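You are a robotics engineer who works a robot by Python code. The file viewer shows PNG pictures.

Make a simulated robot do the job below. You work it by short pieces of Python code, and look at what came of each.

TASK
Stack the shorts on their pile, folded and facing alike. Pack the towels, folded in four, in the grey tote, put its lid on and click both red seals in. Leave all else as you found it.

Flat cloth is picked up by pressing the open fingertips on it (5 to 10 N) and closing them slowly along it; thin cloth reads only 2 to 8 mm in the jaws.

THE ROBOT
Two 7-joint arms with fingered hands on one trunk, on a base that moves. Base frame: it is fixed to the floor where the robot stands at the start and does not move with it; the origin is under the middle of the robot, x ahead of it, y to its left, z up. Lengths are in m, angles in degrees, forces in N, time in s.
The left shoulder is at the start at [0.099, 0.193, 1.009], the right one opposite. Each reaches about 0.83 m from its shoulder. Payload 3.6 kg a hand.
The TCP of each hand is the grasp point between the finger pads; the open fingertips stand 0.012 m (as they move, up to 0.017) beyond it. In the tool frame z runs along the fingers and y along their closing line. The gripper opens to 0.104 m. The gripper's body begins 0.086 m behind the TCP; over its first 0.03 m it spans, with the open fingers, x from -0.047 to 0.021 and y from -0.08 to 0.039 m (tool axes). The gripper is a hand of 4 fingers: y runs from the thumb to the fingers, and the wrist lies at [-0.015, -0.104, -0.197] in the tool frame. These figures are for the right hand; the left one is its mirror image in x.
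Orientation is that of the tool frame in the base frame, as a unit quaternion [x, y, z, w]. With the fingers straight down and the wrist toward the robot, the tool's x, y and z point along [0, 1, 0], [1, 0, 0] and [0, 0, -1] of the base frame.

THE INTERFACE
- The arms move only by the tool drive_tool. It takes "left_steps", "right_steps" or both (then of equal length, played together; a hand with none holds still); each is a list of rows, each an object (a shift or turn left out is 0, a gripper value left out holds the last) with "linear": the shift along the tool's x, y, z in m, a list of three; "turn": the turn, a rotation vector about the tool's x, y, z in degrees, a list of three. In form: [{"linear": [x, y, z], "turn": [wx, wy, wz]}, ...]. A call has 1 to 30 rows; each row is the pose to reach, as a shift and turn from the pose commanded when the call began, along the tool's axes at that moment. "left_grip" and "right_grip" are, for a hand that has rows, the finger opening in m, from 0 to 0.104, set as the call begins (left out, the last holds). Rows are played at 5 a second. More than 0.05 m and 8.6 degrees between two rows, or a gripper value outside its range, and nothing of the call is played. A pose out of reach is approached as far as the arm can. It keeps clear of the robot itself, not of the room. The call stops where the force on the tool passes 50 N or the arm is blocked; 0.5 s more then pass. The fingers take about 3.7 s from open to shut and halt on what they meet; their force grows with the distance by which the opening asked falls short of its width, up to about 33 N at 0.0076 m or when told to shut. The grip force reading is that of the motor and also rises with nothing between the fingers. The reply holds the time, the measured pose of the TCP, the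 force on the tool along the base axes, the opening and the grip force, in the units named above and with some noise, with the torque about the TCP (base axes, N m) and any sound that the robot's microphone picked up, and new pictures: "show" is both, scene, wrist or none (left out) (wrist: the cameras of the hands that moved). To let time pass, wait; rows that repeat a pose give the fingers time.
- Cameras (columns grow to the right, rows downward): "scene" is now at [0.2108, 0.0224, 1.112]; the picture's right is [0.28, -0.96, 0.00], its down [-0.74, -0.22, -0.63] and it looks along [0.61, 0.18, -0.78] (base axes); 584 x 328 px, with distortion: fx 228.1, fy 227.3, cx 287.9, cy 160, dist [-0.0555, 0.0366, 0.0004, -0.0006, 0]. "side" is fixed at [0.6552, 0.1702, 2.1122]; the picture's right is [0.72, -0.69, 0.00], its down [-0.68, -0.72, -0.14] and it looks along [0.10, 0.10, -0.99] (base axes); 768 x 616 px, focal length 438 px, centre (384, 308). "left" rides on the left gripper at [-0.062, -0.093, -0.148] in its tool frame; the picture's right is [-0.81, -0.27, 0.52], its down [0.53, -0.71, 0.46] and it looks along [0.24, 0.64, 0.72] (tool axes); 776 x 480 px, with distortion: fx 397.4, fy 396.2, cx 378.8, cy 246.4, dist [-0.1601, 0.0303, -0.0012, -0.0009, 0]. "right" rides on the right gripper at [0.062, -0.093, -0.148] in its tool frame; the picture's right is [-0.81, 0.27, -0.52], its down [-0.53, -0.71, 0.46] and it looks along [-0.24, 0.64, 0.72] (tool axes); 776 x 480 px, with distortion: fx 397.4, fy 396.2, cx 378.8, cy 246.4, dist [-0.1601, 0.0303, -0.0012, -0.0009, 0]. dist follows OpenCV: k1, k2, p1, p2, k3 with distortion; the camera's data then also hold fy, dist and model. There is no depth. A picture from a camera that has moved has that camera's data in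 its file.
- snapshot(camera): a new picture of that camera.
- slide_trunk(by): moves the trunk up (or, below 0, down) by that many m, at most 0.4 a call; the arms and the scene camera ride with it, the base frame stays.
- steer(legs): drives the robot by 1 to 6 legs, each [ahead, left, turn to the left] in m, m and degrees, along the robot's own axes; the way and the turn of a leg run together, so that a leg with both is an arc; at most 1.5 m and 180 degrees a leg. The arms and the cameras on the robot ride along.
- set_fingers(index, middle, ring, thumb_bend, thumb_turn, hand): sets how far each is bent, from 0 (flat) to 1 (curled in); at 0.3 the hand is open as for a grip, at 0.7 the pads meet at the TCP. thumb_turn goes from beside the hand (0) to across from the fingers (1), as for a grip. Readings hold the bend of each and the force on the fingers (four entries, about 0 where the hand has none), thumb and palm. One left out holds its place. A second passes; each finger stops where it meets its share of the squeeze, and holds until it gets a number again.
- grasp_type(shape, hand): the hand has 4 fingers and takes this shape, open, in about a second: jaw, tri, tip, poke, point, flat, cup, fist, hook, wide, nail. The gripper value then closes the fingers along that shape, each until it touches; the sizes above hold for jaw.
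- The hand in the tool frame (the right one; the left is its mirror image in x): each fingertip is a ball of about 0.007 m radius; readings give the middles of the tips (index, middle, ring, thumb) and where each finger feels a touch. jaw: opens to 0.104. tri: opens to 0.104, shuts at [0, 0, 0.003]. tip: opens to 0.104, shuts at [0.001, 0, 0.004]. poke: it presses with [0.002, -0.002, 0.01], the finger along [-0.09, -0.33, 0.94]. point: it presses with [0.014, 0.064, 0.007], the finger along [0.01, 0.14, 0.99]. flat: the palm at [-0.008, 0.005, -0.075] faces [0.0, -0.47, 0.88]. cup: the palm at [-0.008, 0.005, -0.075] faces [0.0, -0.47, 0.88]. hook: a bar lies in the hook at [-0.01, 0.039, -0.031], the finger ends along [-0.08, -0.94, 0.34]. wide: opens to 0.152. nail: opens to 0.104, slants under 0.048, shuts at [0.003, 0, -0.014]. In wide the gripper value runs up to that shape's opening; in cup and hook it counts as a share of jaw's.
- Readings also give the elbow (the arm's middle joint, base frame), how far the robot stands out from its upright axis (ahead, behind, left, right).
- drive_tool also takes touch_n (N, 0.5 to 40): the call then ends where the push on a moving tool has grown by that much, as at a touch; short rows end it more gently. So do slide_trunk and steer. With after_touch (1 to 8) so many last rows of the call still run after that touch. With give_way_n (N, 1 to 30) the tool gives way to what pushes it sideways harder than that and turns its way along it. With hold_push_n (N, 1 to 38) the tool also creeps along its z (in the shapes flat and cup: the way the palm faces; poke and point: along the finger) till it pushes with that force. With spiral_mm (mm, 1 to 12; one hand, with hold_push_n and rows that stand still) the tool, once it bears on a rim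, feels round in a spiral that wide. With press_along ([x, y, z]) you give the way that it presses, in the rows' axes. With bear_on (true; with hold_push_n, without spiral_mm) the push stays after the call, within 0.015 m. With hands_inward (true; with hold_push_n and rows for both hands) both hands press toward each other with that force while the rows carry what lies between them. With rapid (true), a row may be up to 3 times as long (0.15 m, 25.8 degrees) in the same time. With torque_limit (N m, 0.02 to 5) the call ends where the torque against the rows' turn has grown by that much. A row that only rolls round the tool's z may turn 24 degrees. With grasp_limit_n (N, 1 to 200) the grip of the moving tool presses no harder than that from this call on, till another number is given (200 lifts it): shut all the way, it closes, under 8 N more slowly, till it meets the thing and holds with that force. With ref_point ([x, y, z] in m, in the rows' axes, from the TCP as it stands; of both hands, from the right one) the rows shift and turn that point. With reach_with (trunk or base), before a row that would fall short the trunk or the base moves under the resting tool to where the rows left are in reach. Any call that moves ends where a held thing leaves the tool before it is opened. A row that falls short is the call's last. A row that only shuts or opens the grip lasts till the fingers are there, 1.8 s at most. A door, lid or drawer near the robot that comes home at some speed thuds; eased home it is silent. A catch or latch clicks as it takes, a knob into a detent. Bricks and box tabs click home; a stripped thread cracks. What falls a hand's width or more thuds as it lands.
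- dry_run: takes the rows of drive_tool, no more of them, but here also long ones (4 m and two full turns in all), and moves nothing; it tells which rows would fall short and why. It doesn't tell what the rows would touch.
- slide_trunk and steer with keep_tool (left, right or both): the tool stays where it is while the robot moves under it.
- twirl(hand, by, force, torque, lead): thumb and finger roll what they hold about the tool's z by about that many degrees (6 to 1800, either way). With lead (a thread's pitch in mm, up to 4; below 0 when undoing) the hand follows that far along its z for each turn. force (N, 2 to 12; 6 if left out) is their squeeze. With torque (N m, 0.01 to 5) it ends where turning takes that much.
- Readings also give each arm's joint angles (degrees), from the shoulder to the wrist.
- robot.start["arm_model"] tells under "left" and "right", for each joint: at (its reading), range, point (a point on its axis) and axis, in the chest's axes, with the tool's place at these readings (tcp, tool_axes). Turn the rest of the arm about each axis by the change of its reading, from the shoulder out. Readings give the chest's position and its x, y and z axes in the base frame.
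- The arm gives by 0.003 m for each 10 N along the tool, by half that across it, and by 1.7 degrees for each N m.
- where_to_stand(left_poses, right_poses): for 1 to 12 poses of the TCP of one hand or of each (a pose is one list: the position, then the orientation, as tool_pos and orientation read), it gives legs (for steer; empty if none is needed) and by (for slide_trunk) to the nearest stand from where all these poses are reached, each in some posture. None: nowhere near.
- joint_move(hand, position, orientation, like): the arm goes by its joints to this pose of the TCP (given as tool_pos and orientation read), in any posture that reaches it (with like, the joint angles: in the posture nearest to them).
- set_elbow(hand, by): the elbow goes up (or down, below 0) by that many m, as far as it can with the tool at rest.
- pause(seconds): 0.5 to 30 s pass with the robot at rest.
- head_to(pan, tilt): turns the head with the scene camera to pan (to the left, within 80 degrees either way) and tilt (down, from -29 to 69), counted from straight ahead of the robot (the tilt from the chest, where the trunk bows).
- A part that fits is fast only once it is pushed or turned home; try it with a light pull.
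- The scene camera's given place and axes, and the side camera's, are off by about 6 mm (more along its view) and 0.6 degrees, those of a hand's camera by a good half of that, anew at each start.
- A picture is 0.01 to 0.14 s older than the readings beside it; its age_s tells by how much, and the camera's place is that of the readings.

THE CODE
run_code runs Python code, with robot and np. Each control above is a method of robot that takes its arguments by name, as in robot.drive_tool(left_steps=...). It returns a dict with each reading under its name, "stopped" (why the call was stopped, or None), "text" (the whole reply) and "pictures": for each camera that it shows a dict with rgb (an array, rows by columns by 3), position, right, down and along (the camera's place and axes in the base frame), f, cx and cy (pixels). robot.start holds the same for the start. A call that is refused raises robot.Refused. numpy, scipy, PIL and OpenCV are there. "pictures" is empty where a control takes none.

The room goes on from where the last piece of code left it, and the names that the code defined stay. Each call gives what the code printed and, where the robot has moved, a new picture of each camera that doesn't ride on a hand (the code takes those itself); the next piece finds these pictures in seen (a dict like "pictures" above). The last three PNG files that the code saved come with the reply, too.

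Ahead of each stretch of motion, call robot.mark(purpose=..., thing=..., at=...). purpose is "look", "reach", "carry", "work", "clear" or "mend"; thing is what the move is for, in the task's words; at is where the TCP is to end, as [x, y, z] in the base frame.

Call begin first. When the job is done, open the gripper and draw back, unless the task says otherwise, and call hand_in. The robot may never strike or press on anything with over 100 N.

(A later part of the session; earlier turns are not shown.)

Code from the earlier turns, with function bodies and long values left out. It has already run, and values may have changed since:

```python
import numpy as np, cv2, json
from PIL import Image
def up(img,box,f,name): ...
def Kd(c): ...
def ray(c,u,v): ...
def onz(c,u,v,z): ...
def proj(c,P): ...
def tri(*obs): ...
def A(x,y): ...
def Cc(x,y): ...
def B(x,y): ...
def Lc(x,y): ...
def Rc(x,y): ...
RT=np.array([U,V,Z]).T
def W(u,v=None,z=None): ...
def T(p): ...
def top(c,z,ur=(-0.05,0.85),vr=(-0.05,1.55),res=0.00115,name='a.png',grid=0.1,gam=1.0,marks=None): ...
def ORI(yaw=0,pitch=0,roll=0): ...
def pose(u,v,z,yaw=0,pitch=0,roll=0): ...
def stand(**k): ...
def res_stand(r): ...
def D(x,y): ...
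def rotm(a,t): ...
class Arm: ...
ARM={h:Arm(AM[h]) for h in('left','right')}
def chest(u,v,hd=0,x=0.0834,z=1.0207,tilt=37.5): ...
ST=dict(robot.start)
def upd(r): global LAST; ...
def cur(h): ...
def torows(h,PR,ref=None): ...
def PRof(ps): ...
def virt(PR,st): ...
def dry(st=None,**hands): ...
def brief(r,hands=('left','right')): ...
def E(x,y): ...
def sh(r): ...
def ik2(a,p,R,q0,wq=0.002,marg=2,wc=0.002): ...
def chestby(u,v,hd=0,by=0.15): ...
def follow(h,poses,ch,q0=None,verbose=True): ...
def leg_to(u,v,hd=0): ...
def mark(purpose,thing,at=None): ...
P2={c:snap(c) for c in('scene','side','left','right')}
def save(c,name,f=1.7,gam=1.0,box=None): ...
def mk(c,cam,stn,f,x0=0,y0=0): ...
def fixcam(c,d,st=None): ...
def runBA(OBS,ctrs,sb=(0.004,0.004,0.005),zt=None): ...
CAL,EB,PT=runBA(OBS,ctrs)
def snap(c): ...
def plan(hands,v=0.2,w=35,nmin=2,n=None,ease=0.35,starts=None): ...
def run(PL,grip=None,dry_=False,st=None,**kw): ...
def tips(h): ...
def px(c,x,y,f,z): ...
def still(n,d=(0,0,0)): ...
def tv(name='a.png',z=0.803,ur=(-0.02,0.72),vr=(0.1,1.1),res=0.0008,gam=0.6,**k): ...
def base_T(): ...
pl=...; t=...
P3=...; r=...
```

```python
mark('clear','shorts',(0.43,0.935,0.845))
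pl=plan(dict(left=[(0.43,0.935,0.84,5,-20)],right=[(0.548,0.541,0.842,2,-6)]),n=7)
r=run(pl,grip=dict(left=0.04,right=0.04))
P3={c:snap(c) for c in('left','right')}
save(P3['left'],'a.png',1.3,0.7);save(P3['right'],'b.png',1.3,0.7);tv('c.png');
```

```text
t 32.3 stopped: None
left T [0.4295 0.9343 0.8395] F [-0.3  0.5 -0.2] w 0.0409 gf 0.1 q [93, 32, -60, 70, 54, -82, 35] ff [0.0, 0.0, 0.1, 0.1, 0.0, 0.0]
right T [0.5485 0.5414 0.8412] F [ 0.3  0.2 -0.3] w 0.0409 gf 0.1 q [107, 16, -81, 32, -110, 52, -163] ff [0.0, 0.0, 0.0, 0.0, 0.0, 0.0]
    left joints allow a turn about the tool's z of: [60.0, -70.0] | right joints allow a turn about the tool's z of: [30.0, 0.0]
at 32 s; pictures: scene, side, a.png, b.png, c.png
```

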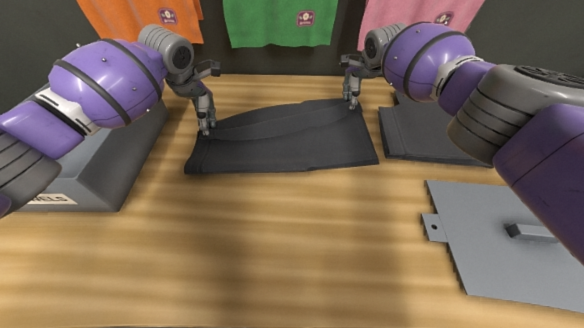

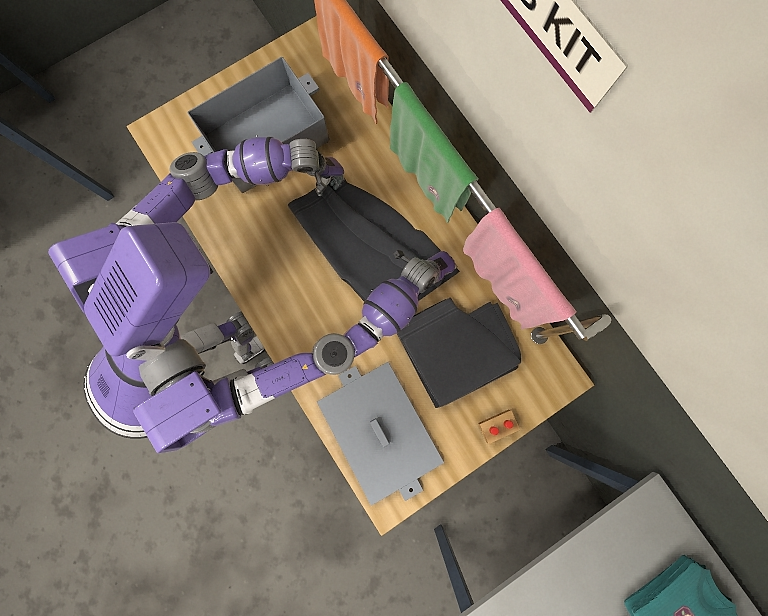

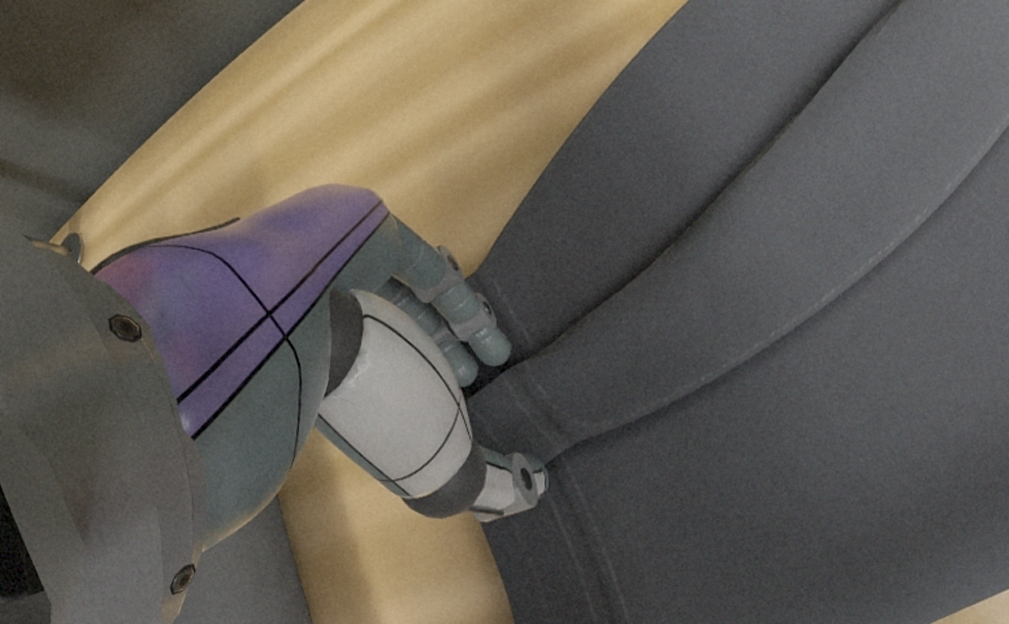

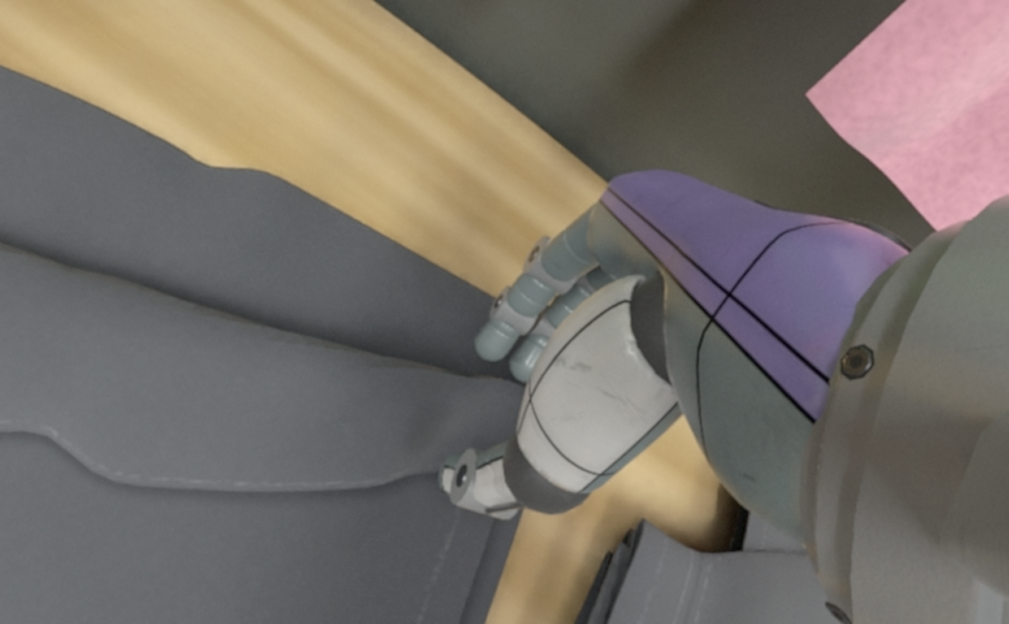

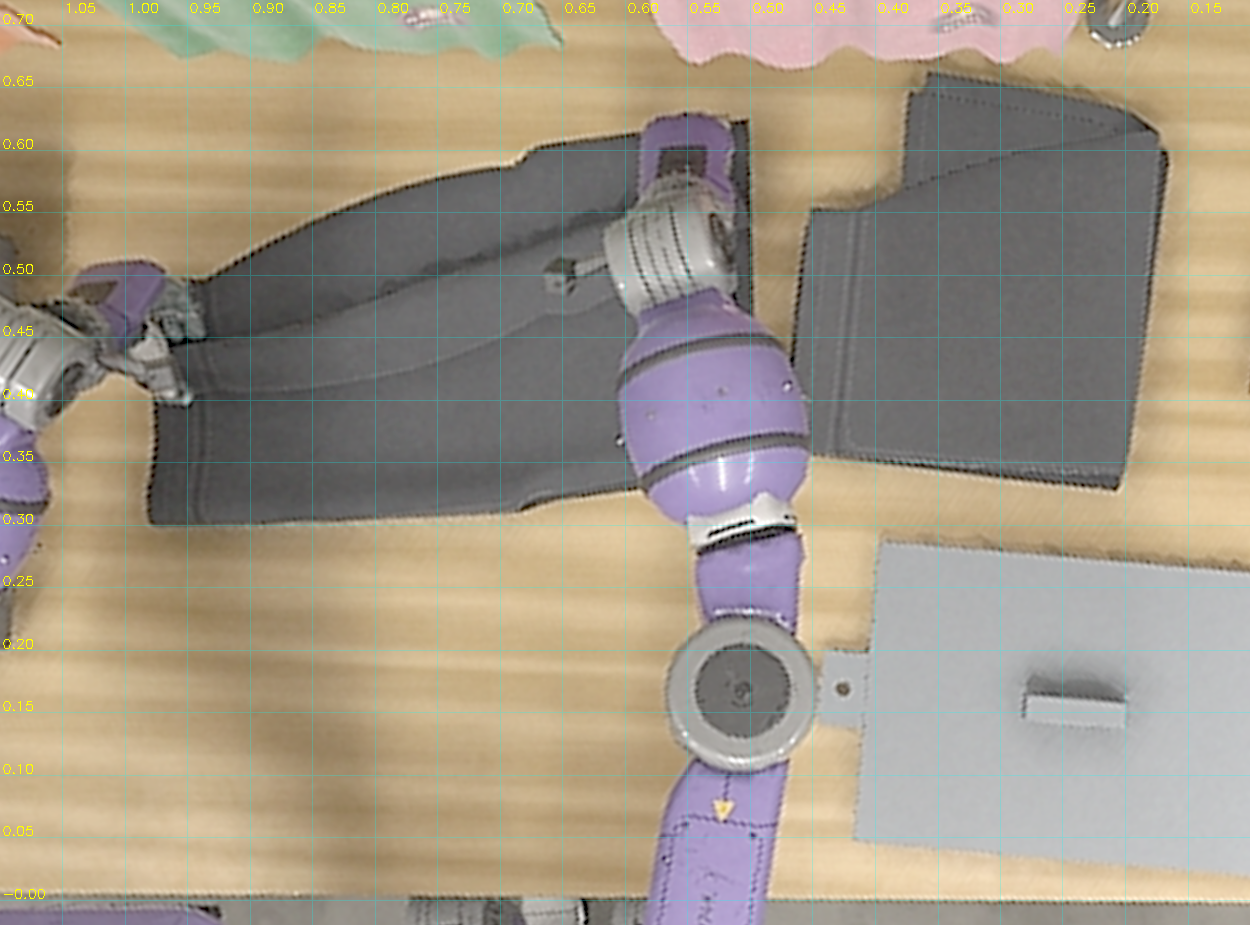

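```python
sd=snap('side');sc=snap('scene')
acc=lambda cam,n=6: dict(snap(cam),rgb=np.mean([snap(cam)['rgb'].astype(float) for _ in range(n)],0).astype('u1'))
sd=acc('side');lc=acc('left');rc=acc('right');sc=acc('scene')
def stretch(im,lo=2,hi=70):
    g=cv2.cvtColor(im,cv2.COLOR_RGB2GRAY).astype(float);a,b=np.percentile(g[g>0],[lo,hi]);return np.repeat(np.clip((g-a)/(b-a)*255,0,255).astype('u1')[...,None],3,2)
ims=[]
for c in (sd,sc,lc,rc):
    im=top(c,0.815,(0.35,0.62),(0.48,1.0),0.0008,None,0.05,1.0);ims.append(stretch(im))
Image.fromarray(np.vstack([np.hstack(ims[:2]),np.hstack(ims[2:])])).save('a.png')
print(tips('left'),tips('right'),[T(c['position']).round(3) for c in (sd,sc,lc,rc)])
```

```text
[[0.4541 0.9296 0.8262]
 [0.4531 0.9478 0.8263]
 [0.4536 0.963  0.8301]
 [0.4027 0.9315 0.8461]] [[0.5749 0.5478 0.8338]
 [0.5755 0.5313 0.8344]
 [0.5774 0.5146 0.8386]
 [0.5206 0.5411 0.8411]] [array([0.261, 0.374, 2.121]), array([-0.012,  0.73 ,  1.252]), array([0.395, 0.871, 1.013]), array([0.466, 0.6  , 0.999])]
at 32 s; pictures: a.png
```

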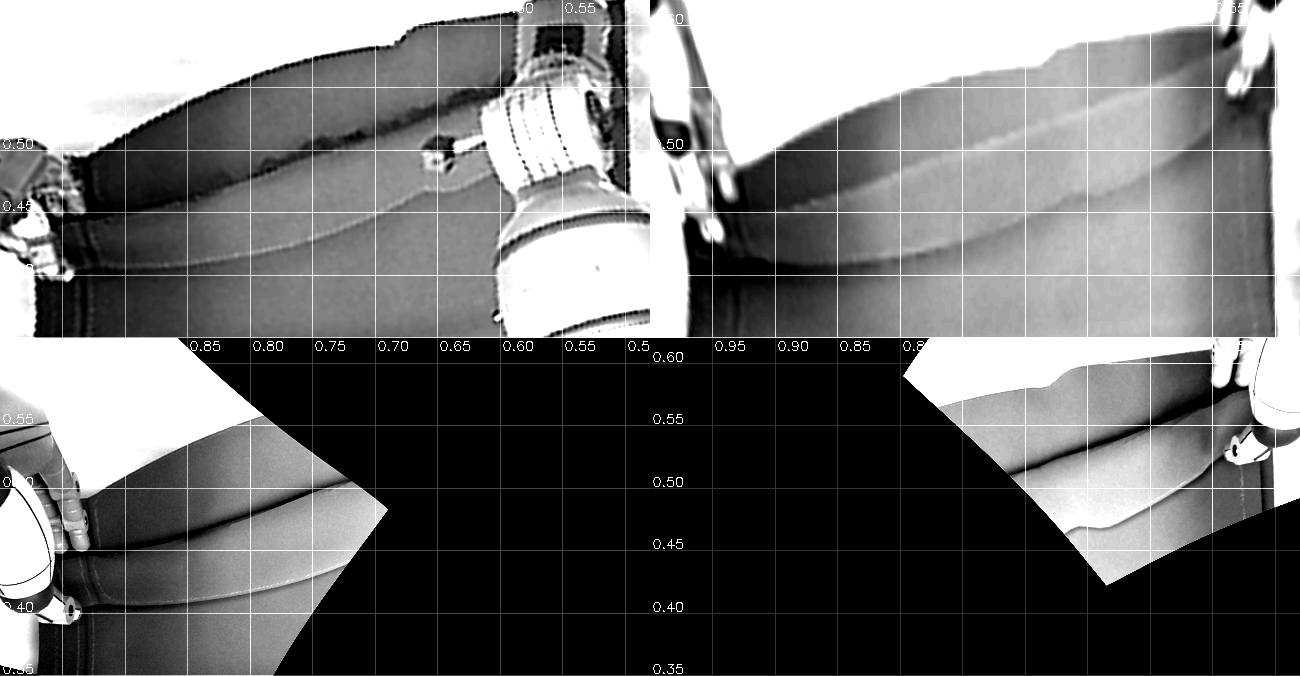

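```python
def bytip(h,i,u,v,z,yaw=0,pitch=0,roll=0):
    R=ORI(yaw,pitch,roll);p=T(W(u,v,z)-R@np.array(ST[h+'_fingertips'][i]));return (p[0],p[1],p[2],yaw,pitch,roll)
Lp=[bytip('left',3,0.388,0.89,0.845,8,-3),bytip('left',3,0.385,0.862,0.8155,10,12),bytip('left',3,0.45,0.866,0.8155,10,12)]
Rp=[bytip('right',3,0.475,0.585,0.845,3,5),bytip('right',3,0.458,0.618,0.815,4,14),bytip('right',3,0.523,0.622,0.815,4,14)]
pl=plan(dict(left=Lp,right=Rp),v=0.09,w=30)
t=run(pl,dry_=True);print(len(pl['left']),t)
print(sh(dry(left=Lp+[bytip('left',3,0.52,0.87,0.8155,10,12)],right=Rp+[bytip('right',3,0.56,0.625,0.815,4,14),bytip('right',3,0.58,0.625,0.815,2,20),bytip('right',3,0.6,0.625,0.815,0,25)])))
if t.startswith('every'):
    mark('work','shorts',Lp[-1])
    r=run(pl);print(tips('left'),tips('right'))
    P3={c:snap(c) for c in('left','right')}
    save(P3['left'],'a.png',1.3,0.7);save(P3['right'],'b.png',1.3,0.7);tv('c.png');
```

```text
12 every row is in reach
Traceback (most recent call last):
  File "code27", line 8, in <module>
    print(sh(dry(left=Lp+[bytip('left',3,0.52,0.87,0.8155,10,12)],right=Rp+[bytip('right',3,0.56,0.625,0.815,4,14),bytip('right',3,0.58,0.625,0.815,2,20),bytip('right',3,0.6,0.625,0.815,0,25)])))
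             ~~~^^^^^^^^^^^^^^^^^^^^^^^^^^^^^^^^^^^^^^^^^^^^^^^^^^^^^^^^^^^^^^^^^^^^^^^^^^^^^^^^^^^^^^^^^^^^^^^^^^^^^^^^^^^^^^^^^^^^^^^^^^^^^^^^^^^^^^^^^^^^^^^^^^^^^^^^^^^^^^^^^^^^^^^^^^^^^^^^^
  File "code9", line 26, in dry
    return robot.dry_run(**k)
           ~~~~~~~~~~~~~^^^^^
Refused: give rows for one hand, or as many for the one as for the other
at 32 s; pictures: scene, side
```

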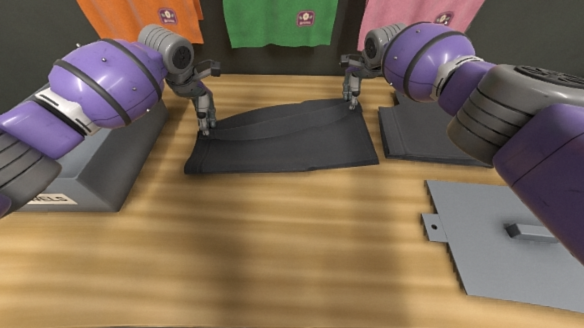

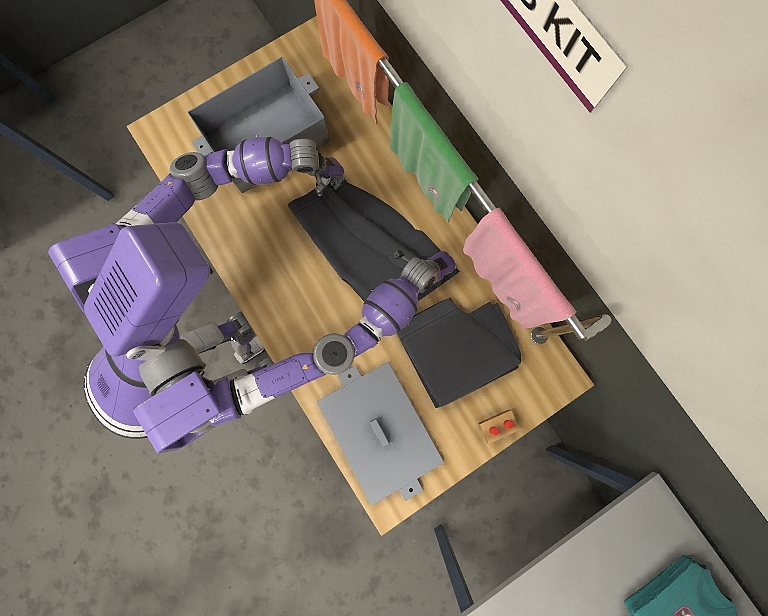

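```python
pl=plan(dict(left=Lp,right=Rp),v=0.07,w=25)
mark('work','shorts',Lp[-1])
r=run(pl);print(tips('left'),tips('right'))
P3={c:snap(c) for c in('left','right')}
save(P3['left'],'a.png',1.3,0.7);save(P3['right'],'b.png',1.3,0.7);tv('c.png');
print(sh(dry(right=[bytip('right',3,0.56,0.625,0.815,4,14),bytip('right',3,0.58,0.625,0.815,2,20),bytip('right',3,0.6,0.625,0.815,0,25)])))
```

```text
t 35.9 stopped: None
left T [0.4758 0.8707 0.8246] F [-0.3 -0.2  0.1] w 0.0409 gf 0.0 q [86, 31, -67, 85, 18, -68, 66] ff [0.0, 0.0, 0.0, 0.0, 0.1, 0.1]
right T [0.5496 0.6234 0.825 ] F [ 0.2  0.5 -0.2] w 0.0409 gf 0.0 q [101, 22, -88, 60, -146, 41, -121] ff [0.0, 0.1, 0.1, 0.0, 0.1, 0.0]
    left joints allow a turn about the tool's z of: [110.0, -90.0] | right joints allow a turn about the tool's z of: [60.0, -20.0]
[[0.5041 0.8689 0.8259]
 [0.5013 0.8868 0.8263]
 [0.4982 0.9016 0.8305]
 [0.4499 0.8656 0.8161]] [[0.5767 0.6307 0.8271]
 [0.5776 0.6142 0.8275]
 [0.5785 0.5975 0.8318]
 [0.5233 0.6225 0.8154]]
every row is in reach
at 36 s; pictures: scene, side, a.png, b.png, c.png
```

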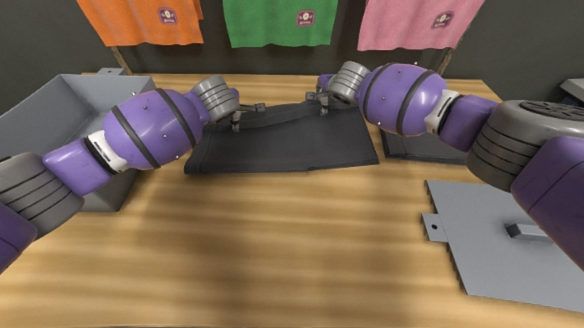

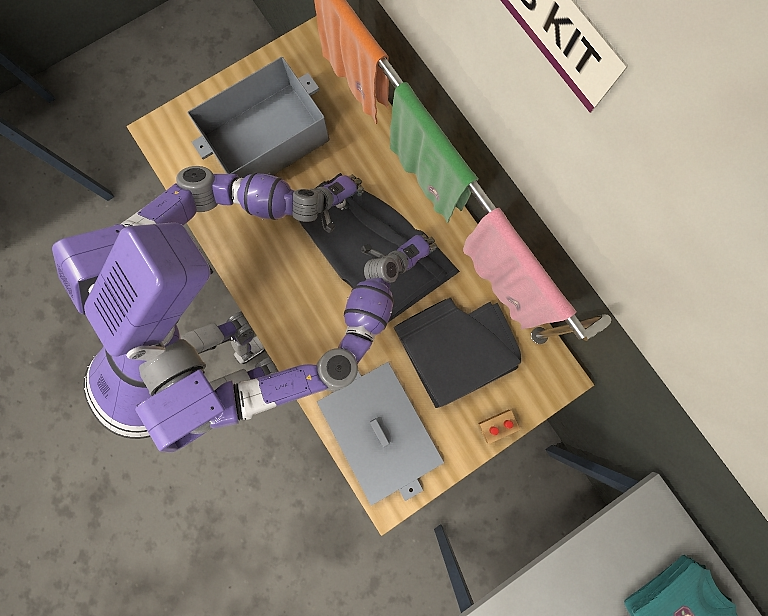

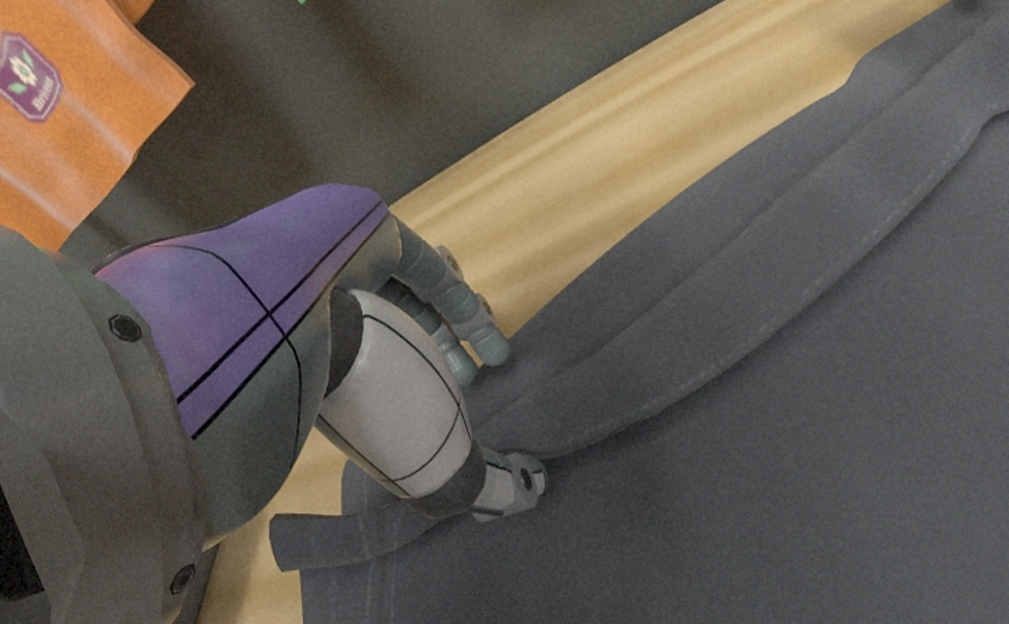

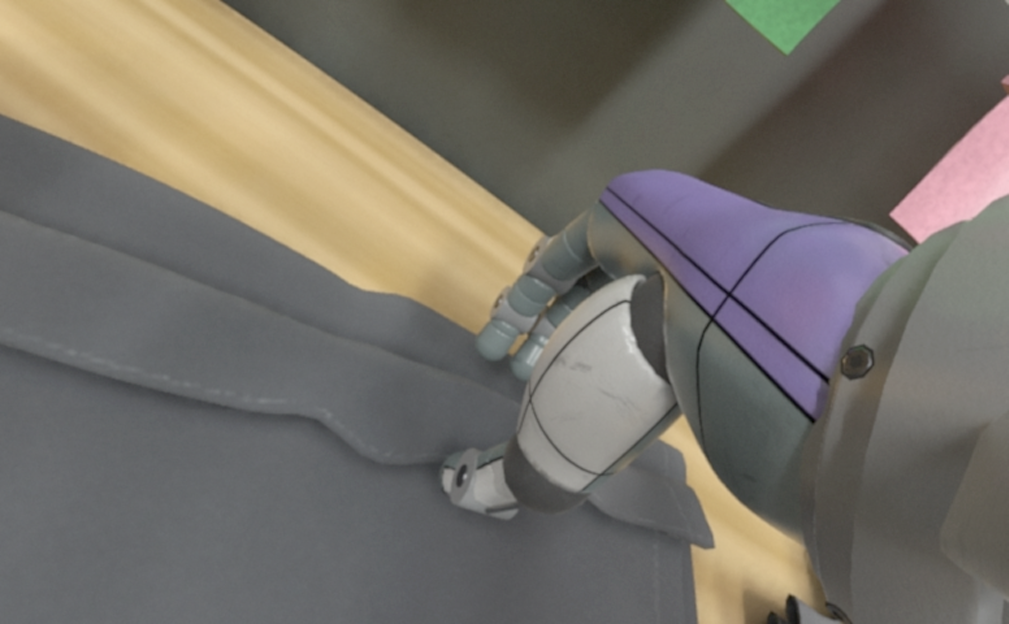

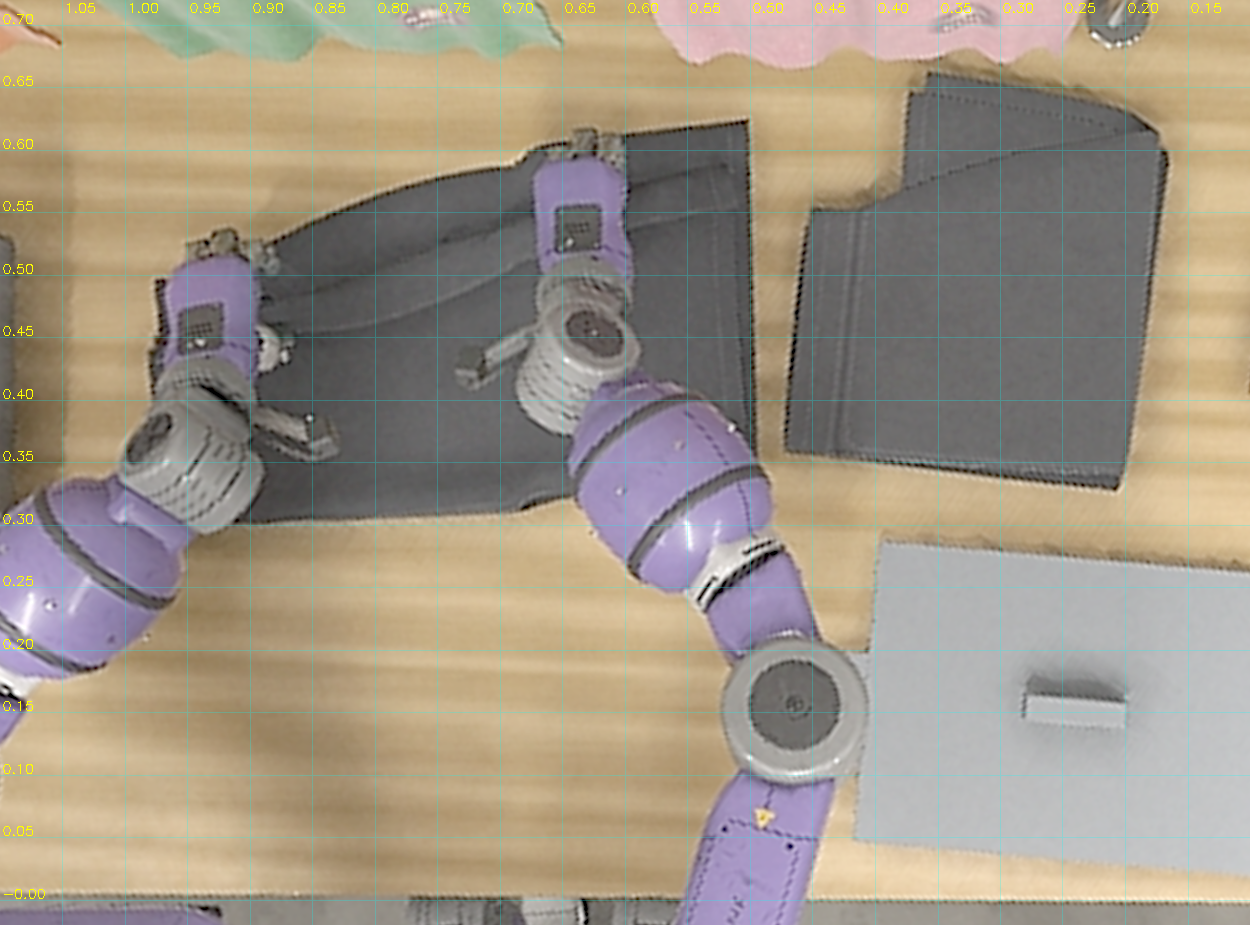

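```python
Lp=[bytip('left',3,0.495,0.872,0.8155,10,13),bytip('left',3,0.53,0.878,0.818,10,15)]
Rp=[bytip('right',3,0.566,0.623,0.8155,3,18),bytip('right',3,0.602,0.625,0.818,0,25)]
pl=plan(dict(left=Lp,right=Rp),v=0.07,w=25)
t=run(pl,dry_=True);print(t)
mark('work','shorts',Lp[-1])
r=run(pl);print(tips('left'),tips('right'))
P3={c:snap(c) for c in('left','right')}
save(P3['left'],'a.png',1.3,0.7);save(P3['right'],'b.png',1.3,0.7);tv('c.png');
```

```text
every row is in reach
t 37.8 stopped: None
left T [0.5558 0.8833 0.8285] F [-0.3 -0.2  0.1] w 0.0409 gf 0.1 q [91, 21, -65, 60, 18, -54, 59] ff [0.0, 0.0, 0.0, 0.0, 0.1, 0.0]
right T [0.626  0.6241 0.8324] F [ 0.2  0.2 -0.1] w 0.0385 gf 0.0 q [101, 3, -87, 21, -151, 21, -120] ff [0.1, 0.0, 0.0, 0.0, 0.0, 0.1]
    left joints allow a turn about the tool's z of: [40.0, -50.0] | right joints allow a turn about the tool's z of: [10.0, 0.0]
[[0.5839 0.8815 0.8314]
 [0.5811 0.8995 0.8318]
 [0.5777 0.9142 0.8359]
 [0.5304 0.8784 0.8184]] [[0.6527 0.6297 0.8396]
 [0.6524 0.6132 0.84  ]
 [0.6515 0.5964 0.8444]
 [0.6022 0.6237 0.8168]]
at 38 s; pictures: scene, side, a.png, b.png, c.png
```

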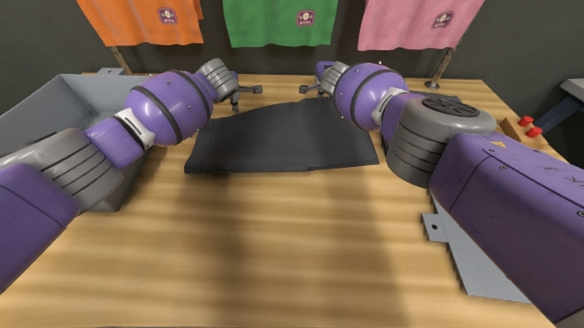

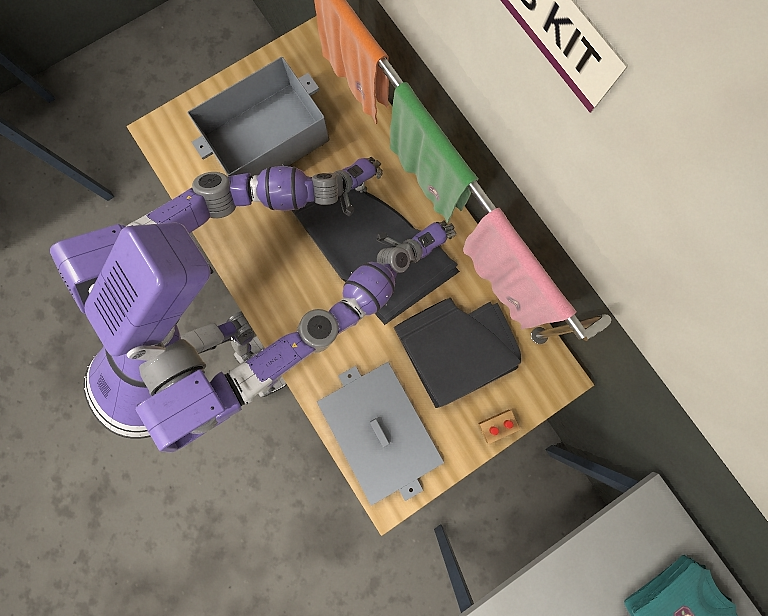

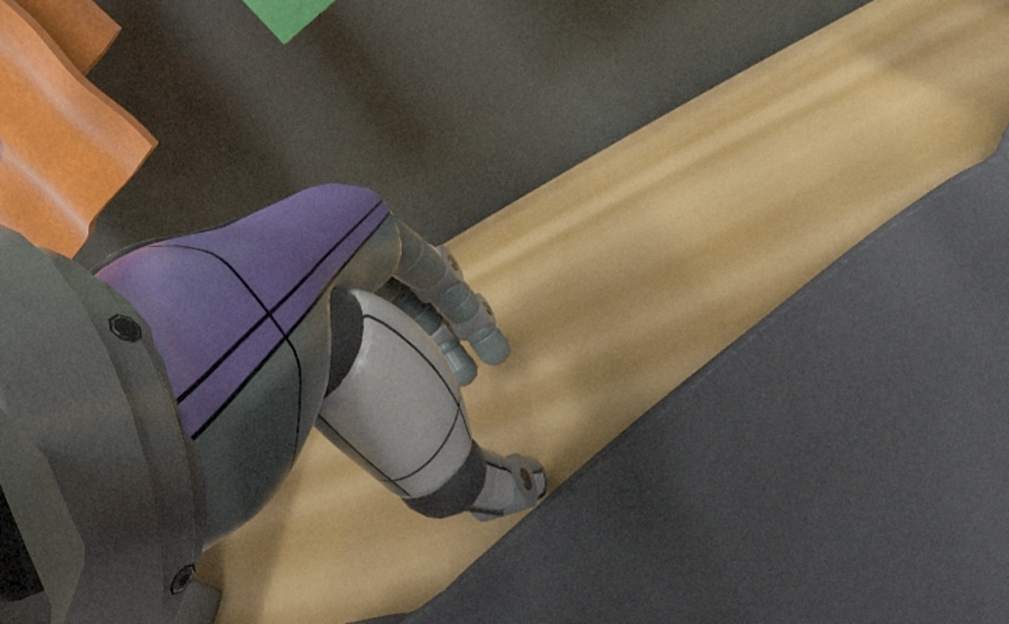

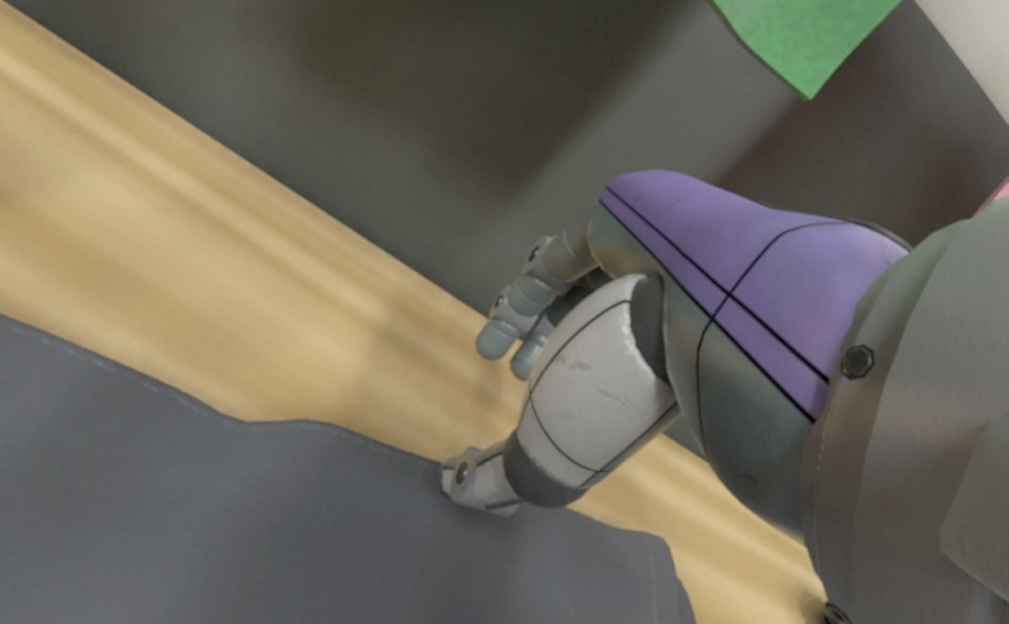

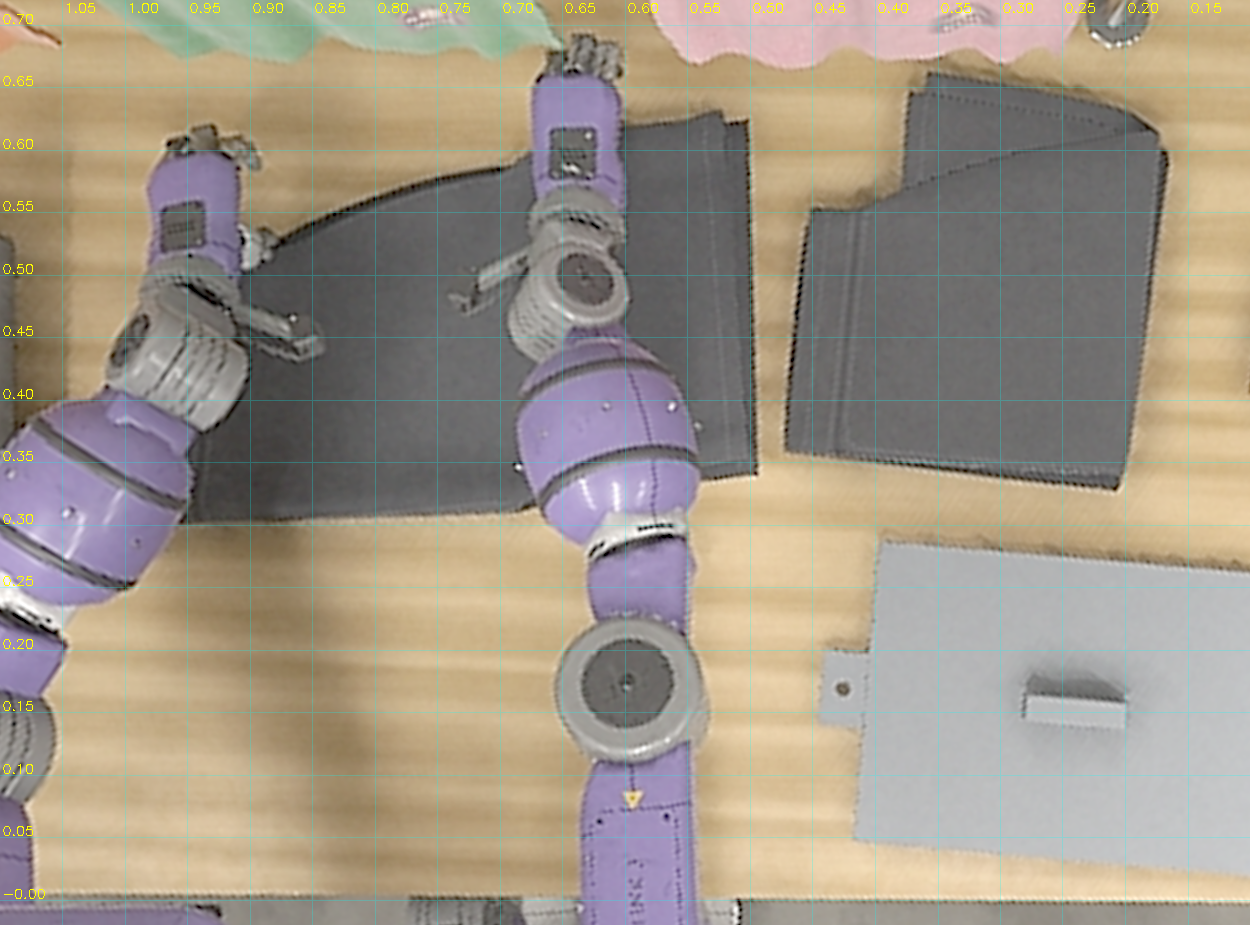

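```python
for su,sv,hd,yl,yr in [(-0.12,0.88,-30,-80,-75),(-0.13,0.95,-40,-80,-80),(-0.13,0.85,-40,-80,-80)]:
    print('----',su,sv,hd)
    ch=chestby(su,sv,hd)
    ql=follow('left',[(0.5,0.78,0.95,yl/2-10),(0.545,0.712,0.815,yl),(0.52,0.712,1.11,yl)],ch,q0=[86,31,-67,85,40,-68,40])
    qr=follow('right',[(0.4,0.65,0.95,yr/2-10),(0.345,0.706,0.815,yr),(0.32,0.706,1.11,yr)],ch,q0=[101,32,-78,80,-130,70,-121])
    ch=chestby(su,sv-0.33,hd)
    follow('left',[(0.53,0.46,1.10,yl-5),(0.56,0.28,1.0,yl-5),(0.575,0.18,0.85,yl-5)],ch,q0=ql[-1][2])
    follow('right',[(0.33,0.48,1.10,yr-5),(0.36,0.30,1.0,yr-5),(0.376,0.203,0.85,yr-5)],ch,q0=qr[-1][2])
```

```text
---- -0.12 0.88 -30
l [0.5, 0.78, 0.95, -50.0] err 0.000 0.0 [93, 54, -55, 101, 64, -70, 21] elbow [0.32 1.12 1.08] sw 0.428
l [0.545, 0.712, 0.815, -80.0] err 0.000 0.0 [88, 31, -52, 57, 80, -61, -39] elbow [0.33 1.01 1.02] sw 0.555
l [0.52, 0.712, 1.11, -80.0] err 0.000 0.0 [118, 34, -53, 65, 86, -87, -21] elbow [0.35 1.01 1.16] sw 0.537
r [0.4, 0.65, 0.95, -47.5] err 0.000 0.0 [118, 7, -90, 88, -128, 95, -84] elbow [0.11 0.51 1.15] sw 0.473
r [0.345, 0.706, 0.815, -75.0] err 0.000 0.0 [110, -6, -106, 81, -123, 101, -44] elbow [0.14 0.58 1.1 ] sw 0.494
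r [0.32, 0.706, 1.11, -75.0] err 0.000 0.0 [152, -2, -97, 87, -85, 108, -53] elbow [0.09 0.58 1.32] sw 0.475
l [0.53, 0.46, 1.1, -85.0] err 0.000 0.0 [116, 45, -53, 68, 95, -90, -31] elbow [0.35 0.74 1.16] sw 0.529
l [0.56, 0.28, 1.0, -85.0] err 0.001 0.2 [120, 7, -59, 14, 89, -74, -51] elbow [0.32 0.53 1.17] sw 0.603
l [0.575, 0.18, 0.85, -85.0] err 0.047 8.1 [107, -2, -63, 11, 90, -49, -54] elbow [0.29 0.5  1.1 ] sw 0.603
r [0.33, 0.48, 1.1, -80.0] err 0.001 0.1 [152, -21, -95, 69, -82, 113, -46] elbow [0.12 0.35 1.3 ] sw 0.526
r [0.36, 0.3, 1.0, -80.0] err 0.000 0.0 [142, 1, -111, 84, -94, 96, -52] elbow [0.11 0.22 1.27] sw 0.485
r [0.376, 0.203, 0.85, -80.0] err 0.000 0.0 [124, 7, -118, 76, -111, 83, -56] elbow [0.11 0.18 1.17] sw 0.509
---- -0.13 0.95 -40
l [0.5, 0.78, 0.95, -50.0] err 0.000 0.0 [92, 58, -54, 99, 62, -70, 26] elbow [0.34 1.13 1.08] sw 0.434
l [0.545, 0.712, 0.815, -80.0] err 0.000 0.0 [88, 35, -50, 54, 79, -59, -36] elbow [0.34 1.02 1.03] sw 0.562
l [0.52, 0.712, 1.11, -80.0] err 0.000 0.0 [118, 38, -52, 62, 82, -87, -19] elbow [0.36 1.02 1.16] sw 0.544
r [0.4, 0.65, 0.95, -50.0] err 0.000 0.0 [117, -2, -87, 72, -130, 88, -96] elbow [0.07 0.59 1.14] sw 0.520
r [0.345, 0.706, 0.815, -80.0] err 0.000 0.0 [107, -12, -102, 68, -129, 98, -56] elbow [0.09 0.64 1.08] sw 0.531
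r [0.32, 0.706, 1.11, -80.0] err 0.000 0.0 [148, -8, -95, 75, -93, 108, -64] elbow [0.05 0.64 1.3 ] sw 0.511
l [0.53, 0.46, 1.1, -85.0] err 0.000 0.0 [115, 49, -52, 68, 91, -89, -27] elbow [0.36 0.75 1.16] sw 0.530
l [0.56, 0.28, 1.0, -85.0] err 0.008 1.6 [120, 11, -54, 12, 82, -71, -50] elbow [0.31 0.55 1.17] sw 0.603
l [0.575, 0.18, 0.85, -85.0] err 0.058 9.8 [106, 5, -59, 11, 86, -46, -51] elbow [0.29 0.52 1.1 ] sw 0.603
r [0.33, 0.48, 1.1, -85.0] err 0.010 2.1 [147, -21, -90, 68, -91, 113, -53] elbow [0.08 0.37 1.28] sw 0.531
r [0.36, 0.3, 1.0, -85.0] err 0.000 0.0 [136, -7, -106, 66, -101, 96, -65] elbow [0.07 0.29 1.23] sw 0.536
r [0.376, 0.203, 0.85, -85.0] err 0.000 0.0 [117, -6, -112, 48, -114, 80, -73] elbow [0.08 0.27 1.13] sw 0.572
---- -0.13 0.85 -40
l [0.5, 0.78, 0.95, -50.0] err 0.000 0.0 [88, 77, -55, 107, 73, -61, 20] elbow [0.31 1.12 1.12] sw 0.403
l [0.545, 0.712, 0.815, -80.0] err 0.000 0.0 [81, 53, -53, 69, 90, -56, -38] elbow [0.33 1.02 1.04] sw 0.528
l [0.52, 0.712, 1.11, -80.0] err 0.000 0.0 [116, 55, -52, 76, 92, -88, -19] elbow [0.36 1.01 1.16] sw 0.509
r [0.4, 0.65, 0.95, -50.0] err 0.000 0.0 [118, -13, -89, 71, -128, 93, -87] elbow [0.09 0.54 1.15] sw 0.523
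r [0.345, 0.706, 0.815, -80.0] err 0.010 2.1 [94, -21, -90, 67, -146, 109, -57] elbow [0.09 0.6  1.03] sw 0.534
r [0.32, 0.706, 1.11, -80.0] err 0.000 0.1 [148, -21, -90, 68, -91, 113, -57] elbow [0.08 0.6  1.29] sw 0.530
l [0.53, 0.46, 1.1, -85.0] err 0.000 0.0 [114, 65, -53, 76, 100, -90, -32] elbow [0.34 0.73 1.16] sw 0.510
l [0.56, 0.28, 1.0, -85.0] err 0.000 0.0 [112, 37, -61, 50, 91, -75, -36] elbow [0.36 0.58 1.13] sw 0.569
l [0.575, 0.18, 0.85, -85.0] err 0.020 3.7 [107, 12, -63, 11, 94, -56, -58] elbow [0.31 0.46 1.1 ] sw 0.603
r [0.33, 0.48, 1.1, -85.0] err 0.052 10.6 [154, -21, -90, 77, -80, 103, -42] elbow [0.07 0.28 1.31] sw 0.506
r [0.36, 0.3, 1.0, -85.0] err 0.000 0.0 [139, -19, -106, 64, -94, 100, -57] elbow [0.09 0.25 1.24] sw 0.541
r [0.376, 0.203, 0.85, -85.0] err 0.000 0.0 [118, -13, -113, 55, -112, 87, -62] elbow [0.09 0.21 1.13] sw 0.560
at 38 s; pictures: none, as the robot has not moved
```

```python
c_=fixcam(P2['scene'],CAL['scene']);print('leg feet',px(c_,998,662,2.4,0),px(c_,343,658,2.4,0),px(c_,1178,655,2.4,0))
for su,sv,sv2,hd in [(-0.10,0.70,0.37,-15),(-0.085,0.66,0.36,-10)]:
    print('----',su,sv,hd)
    ch=chestby(su,sv,hd)
    ql=follow('left',[(0.5,0.78,0.95,-60),(0.52,0.712,0.815,-88),(0.50,0.712,1.11,-88)],ch,q0=[86,31,-67,85,40,-68,40])
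    qr=follow('right',[(0.38,0.65,0.95,50),(0.36,0.706,0.815,88),(0.34,0.706,1.11,88)],ch,q0=[90,40,-55,90,70,-70,0])
    ch=chestby(su,sv2,hd)
    follow('left',[(0.51,0.46,1.10,-90,0,0),(0.535,0.3,1.0,-90,0,8),(0.55,0.215,0.85,-90,0,12)],ch,q0=ql[-1][2])
    follow('right',[(0.35,0.48,1.10,84),(0.375,0.32,1.0,84,10),(0.392,0.232,0.85,84,20)],ch,q0=qr[-1][2])
print(ORI(-90,0,12).T@RT)
```

```text
leg feet [ 0.0546  0.0581 -0.    ] [0.0685 1.4461 0.    ] [ 0.0681 -0.3362  0.    ]
---- -0.1 0.7 -15
l [0.5, 0.78, 0.95, -60.0] err 0.000 0.0 [88, 56, -47, 97, 83, -71, -13] elbow [0.25 1.06 1.07] sw 0.440
l [0.52, 0.712, 0.815, -88.0] err 0.000 0.0 [84, 36, -51, 67, 88, -71, -57] elbow [0.28 0.97 1.01] sw 0.532
l [0.5, 0.712, 1.11, -88.0] err 0.000 0.0 [116, 39, -53, 73, 100, -94, -35] elbow [0.32 0.97 1.16] sw 0.517
r [0.38, 0.65, 0.95, 50.0] err 0.000 0.0 [96, 21, -63, 106, 66, -76, 11] elbow [0.17 0.34 1.05] sw 0.409
r [0.36, 0.706, 0.815, 88.0] err 0.000 0.0 [85, 11, -69, 85, 79, -69, -41] elbow [0.17 0.4  0.99] sw 0.483
r [0.34, 0.706, 1.11, 88.0] err 0.000 0.0 [118, 9, -58, 89, 102, -87, -20] elbow [0.22 0.39 1.16] sw 0.469
l [0.51, 0.46, 1.1, -90.0, 0.0, 0.0] err 0.000 0.0 [118, 47, -57, 70, 107, -95, -47] elbow [0.3  0.68 1.16] sw 0.525
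l [0.535, 0.3, 1.0, -90.0, 0.0, 8.0] err 0.000 0.0 [110, 32, -64, 72, 93, -74, -42] elbow [0.33 0.6  1.12] sw 0.521
l [0.55, 0.215, 0.85, -90.0, 0.0, 12.0] err 0.000 0.0 [99, 17, -70, 56, 85, -56, -49] elbow [0.32 0.52 1.06] sw 0.558
r [0.35, 0.48, 1.1, 84.0] err 0.000 0.0 [123, -5, -66, 78, 98, -78, -14] elbow [0.23 0.14 1.18] sw 0.502
r [0.375, 0.32, 1.0, 84.0, 10.0] err 0.000 0.0 [103, 23, -62, 93, 101, -72, -35] elbow [ 0.18 -0.    1.08] sw 0.456
r [0.392, 0.232, 0.85, 84.0, 20.0] err 0.000 0.0 [82, 29, -56, 78, 108, -69, -69] elbow [ 0.11 -0.02  0.99] sw 0.503
---- -0.085 0.66 -10
l [0.5, 0.78, 0.95, -60.0] err 0.000 0.0 [87, 55, -46, 97, 84, -73, -17] elbow [0.24 1.04 1.07] sw 0.442
l [0.52, 0.712, 0.815, -88.0] err 0.000 0.0 [84, 35, -52, 68, 89, -73, -59] elbow [0.28 0.95 1.01] sw 0.530
l [0.5, 0.712, 1.11, -88.0] err 0.000 0.0 [117, 37, -53, 74, 102, -95, -38] elbow [0.31 0.96 1.16] sw 0.515
r [0.38, 0.65, 0.95, 50.0] err 0.000 0.0 [95, 22, -64, 112, 61, -78, 20] elbow [0.21 0.32 1.04] sw 0.385
r [0.36, 0.706, 0.815, 88.0] err 0.000 0.0 [84, 13, -70, 91, 74, -67, -32] elbow [0.2  0.37 0.98] sw 0.463
r [0.34, 0.706, 1.11, 88.0] err 0.000 0.0 [117, 10, -58, 95, 99, -85, -12] elbow [0.26 0.37 1.16] sw 0.450
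l [0.51, 0.46, 1.1, -90.0, 0.0, 0.0] err 0.000 0.0 [118, 43, -58, 70, 108, -95, -47] elbow [0.3  0.68 1.16] sw 0.525
l [0.535, 0.3, 1.0, -90.0, 0.0, 8.0] err 0.000 0.0 [111, 27, -65, 72, 93, -73, -42] elbow [0.33 0.6  1.12] sw 0.521
l [0.55, 0.215, 0.85, -90.0, 0.0, 12.0] err 0.000 0.0 [100, 12, -72, 56, 85, -55, -49] elbow [0.32 0.52 1.06] sw 0.558
r [0.35, 0.48, 1.1, 84.0] err 0.000 0.0 [121, 0, -65, 86, 95, -79, -7] elbow [0.26 0.13 1.17] sw 0.478
r [0.375, 0.32, 1.0, 84.0, 10.0] err 0.000 0.0 [100, 30, -60, 102, 99, -71, -28] elbow [ 0.2  -0.02  1.07] sw 0.423
r [0.392, 0.232, 0.85, 84.0, 20.0] err 0.000 0.0 [76, 38, -53, 88, 107, -65, -65] elbow [ 0.12 -0.05  0.99] sw 0.471
[[ 9.78147601e-01  1.88108906e-16  2.07911691e-01]
 [ 2.16411508e-16 -1.00000000e+00  0.00000000e+00]
 [ 2.07911691e-01  3.92008668e-17 -9.78147601e-01]]
at 38 s; pictures: none, as the robot has not moved
```

```python
SA=(-0.085,0.66,-10)
def simjoint(h,q0,q1,ch,n=9):
    for t in np.linspace(0,1,n):
        q=np.radians(q0+(np.array(q1)-q0)*t);P,Q,pts,axs=ARM[h].fk(q)
        cam=P+Q@np.array([0.062 if h=='right' else -0.062,-0.093,-0.148])
        print('  %.2f'%t,T(ch[1]@P+ch[0]).round(3),'cam',T(ch[1]@cam+ch[0]).round(2),'elbow',T(ch[1]@pts[3]+ch[0]).round(2))
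ch=chestby(*base_T());q0=np.array(ST['right_joint angles'])
pre=virt([PRof((0.39,0.60,0.97,45,15))],SA)[0];print(T(pre[0]))
qt=follow('right',[pre],ch,q0=[95,25,-64,105,65,-65,10])[-1][2]
for mid in [(0.52,0.61,0.93,20,35),(0.45,0.62,0.97,35,42)]:
    o=follow('right',[mid],ch);simjoint('right',o[-1][2],qt,ch)
```

```text
[0.28562913 0.75170518 0.97      ]
r [0.286 0.752 0.97 ] err 0.000 0.0 [89, 38, -59, 122, 57, -63, 21] elbow [0.12 0.36 1.03] sw 0.341
r [0.52, 0.61, 0.93, 20.0, 35.0] err 0.000 0.0 [89, 41, -67, 88, -160, 29, -129] elbow [0.11 0.35 1.04] sw 0.473
  0.00 [0.52 0.61 0.93] cam [0.35 0.61 1.  ] elbow [0.11 0.35 1.04]
  0.12 [0.466 0.709 0.985] cam [0.33 0.63 1.08] elbow [0.11 0.35 1.04]
  0.25 [0.426 0.752 1.078] cam [0.33 0.6  1.14] elbow [0.11 0.36 1.04]
  0.38 [0.42 0.74 1.16] cam [0.35 0.57 1.15] elbow [0.11 0.36 1.03]
  0.50 [0.441 0.704 1.191] cam [0.37 0.56 1.11] elbow [0.11 0.36 1.03]
  0.62 [0.465 0.68  1.161] cam [0.35 0.58 1.06] elbow [0.11 0.36 1.03]
  0.75 [0.456 0.688 1.09 ] cam [0.29 0.62 1.03] elbow [0.11 0.36 1.03]
  0.88 [0.395 0.72  1.016] cam [0.22 0.66 1.05] elbow [0.11 0.36 1.03]
  1.00 [0.286 0.752 0.97 ] cam [0.16 0.68 1.09] elbow [0.12 0.36 1.03]
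r [0.45, 0.62, 0.97, 35.0, 42.0] err 0.000 0.0 [88, 53, -68, 102, -151, 15, -136] elbow [0.07 0.3  1.06] sw 0.422
  0.00 [0.45 0.62 0.97] cam [0.28 0.57 1.02] elbow [0.07 0.3  1.06]
  0.12 [0.403 0.695 1.034] cam [0.26 0.59 1.1 ] elbow [0.07 0.31 1.05]
  0.25 [0.379 0.719 1.121] cam [0.28 0.56 1.15] elbow [0.08 0.32 1.05]
  0.38 [0.39  0.699 1.187] cam [0.32 0.53 1.15] elbow [0.09 0.32 1.05]
  0.50 [0.423 0.666 1.199] cam [0.34 0.53 1.11] elbow [0.09 0.33 1.04]
  0.62 [0.452 0.651 1.157] cam [0.33 0.56 1.06] elbow [0.1  0.34 1.04]
  0.75 [0.445 0.669 1.082] cam [0.28 0.61 1.03] elbow [0.1  0.35 1.04]
  0.88 [0.387 0.71  1.01 ] cam [0.21 0.65 1.04] elbow [0.11 0.36 1.04]
  1.00 [0.286 0.752 0.97 ] cam [0.16 0.68 1.09] elbow [0.12 0.36 1.03]
at 38 s; pictures: none, as the robot has not moved
```

```python
Lp=[(0.53,0.89,0.88,0,12),(0.37,0.92,0.98,-45,10)]
Rp=[(0.585,0.62,0.885,8,30),(0.43,0.64,0.97,37,43)]
pl=plan(dict(left=Lp,right=Rp),v=0.2,w=40)
t=run(pl,dry_=True);print(len(pl['left']),t)
if t.startswith('every'):
    mark('clear','shorts',Lp[-1])
    r=run(pl,grip=dict(left=0.06,right=0.06))
    ch=chestby(*base_T());q0=np.array(ST['right_joint angles'])
    for tg in [(0.38,0.68,0.97,40,35),(0.36,0.69,0.97,42,28)]:
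        qt=follow('right',[tg],ch,q0=[q0[0],q0[1],q0[2],q0[3],50,-35,20])[-1][2];simjoint('right',q0,qt,ch)
    tv('c.png')
```

```text
9 right hand would fall short: row 3, 4 (row 3: joint 5 at its end (1 is at the shoulder); short by 0.022 m and 4.0 degrees; another posture of the arm reaches the last pose
at 38 s; pictures: scene, side
```

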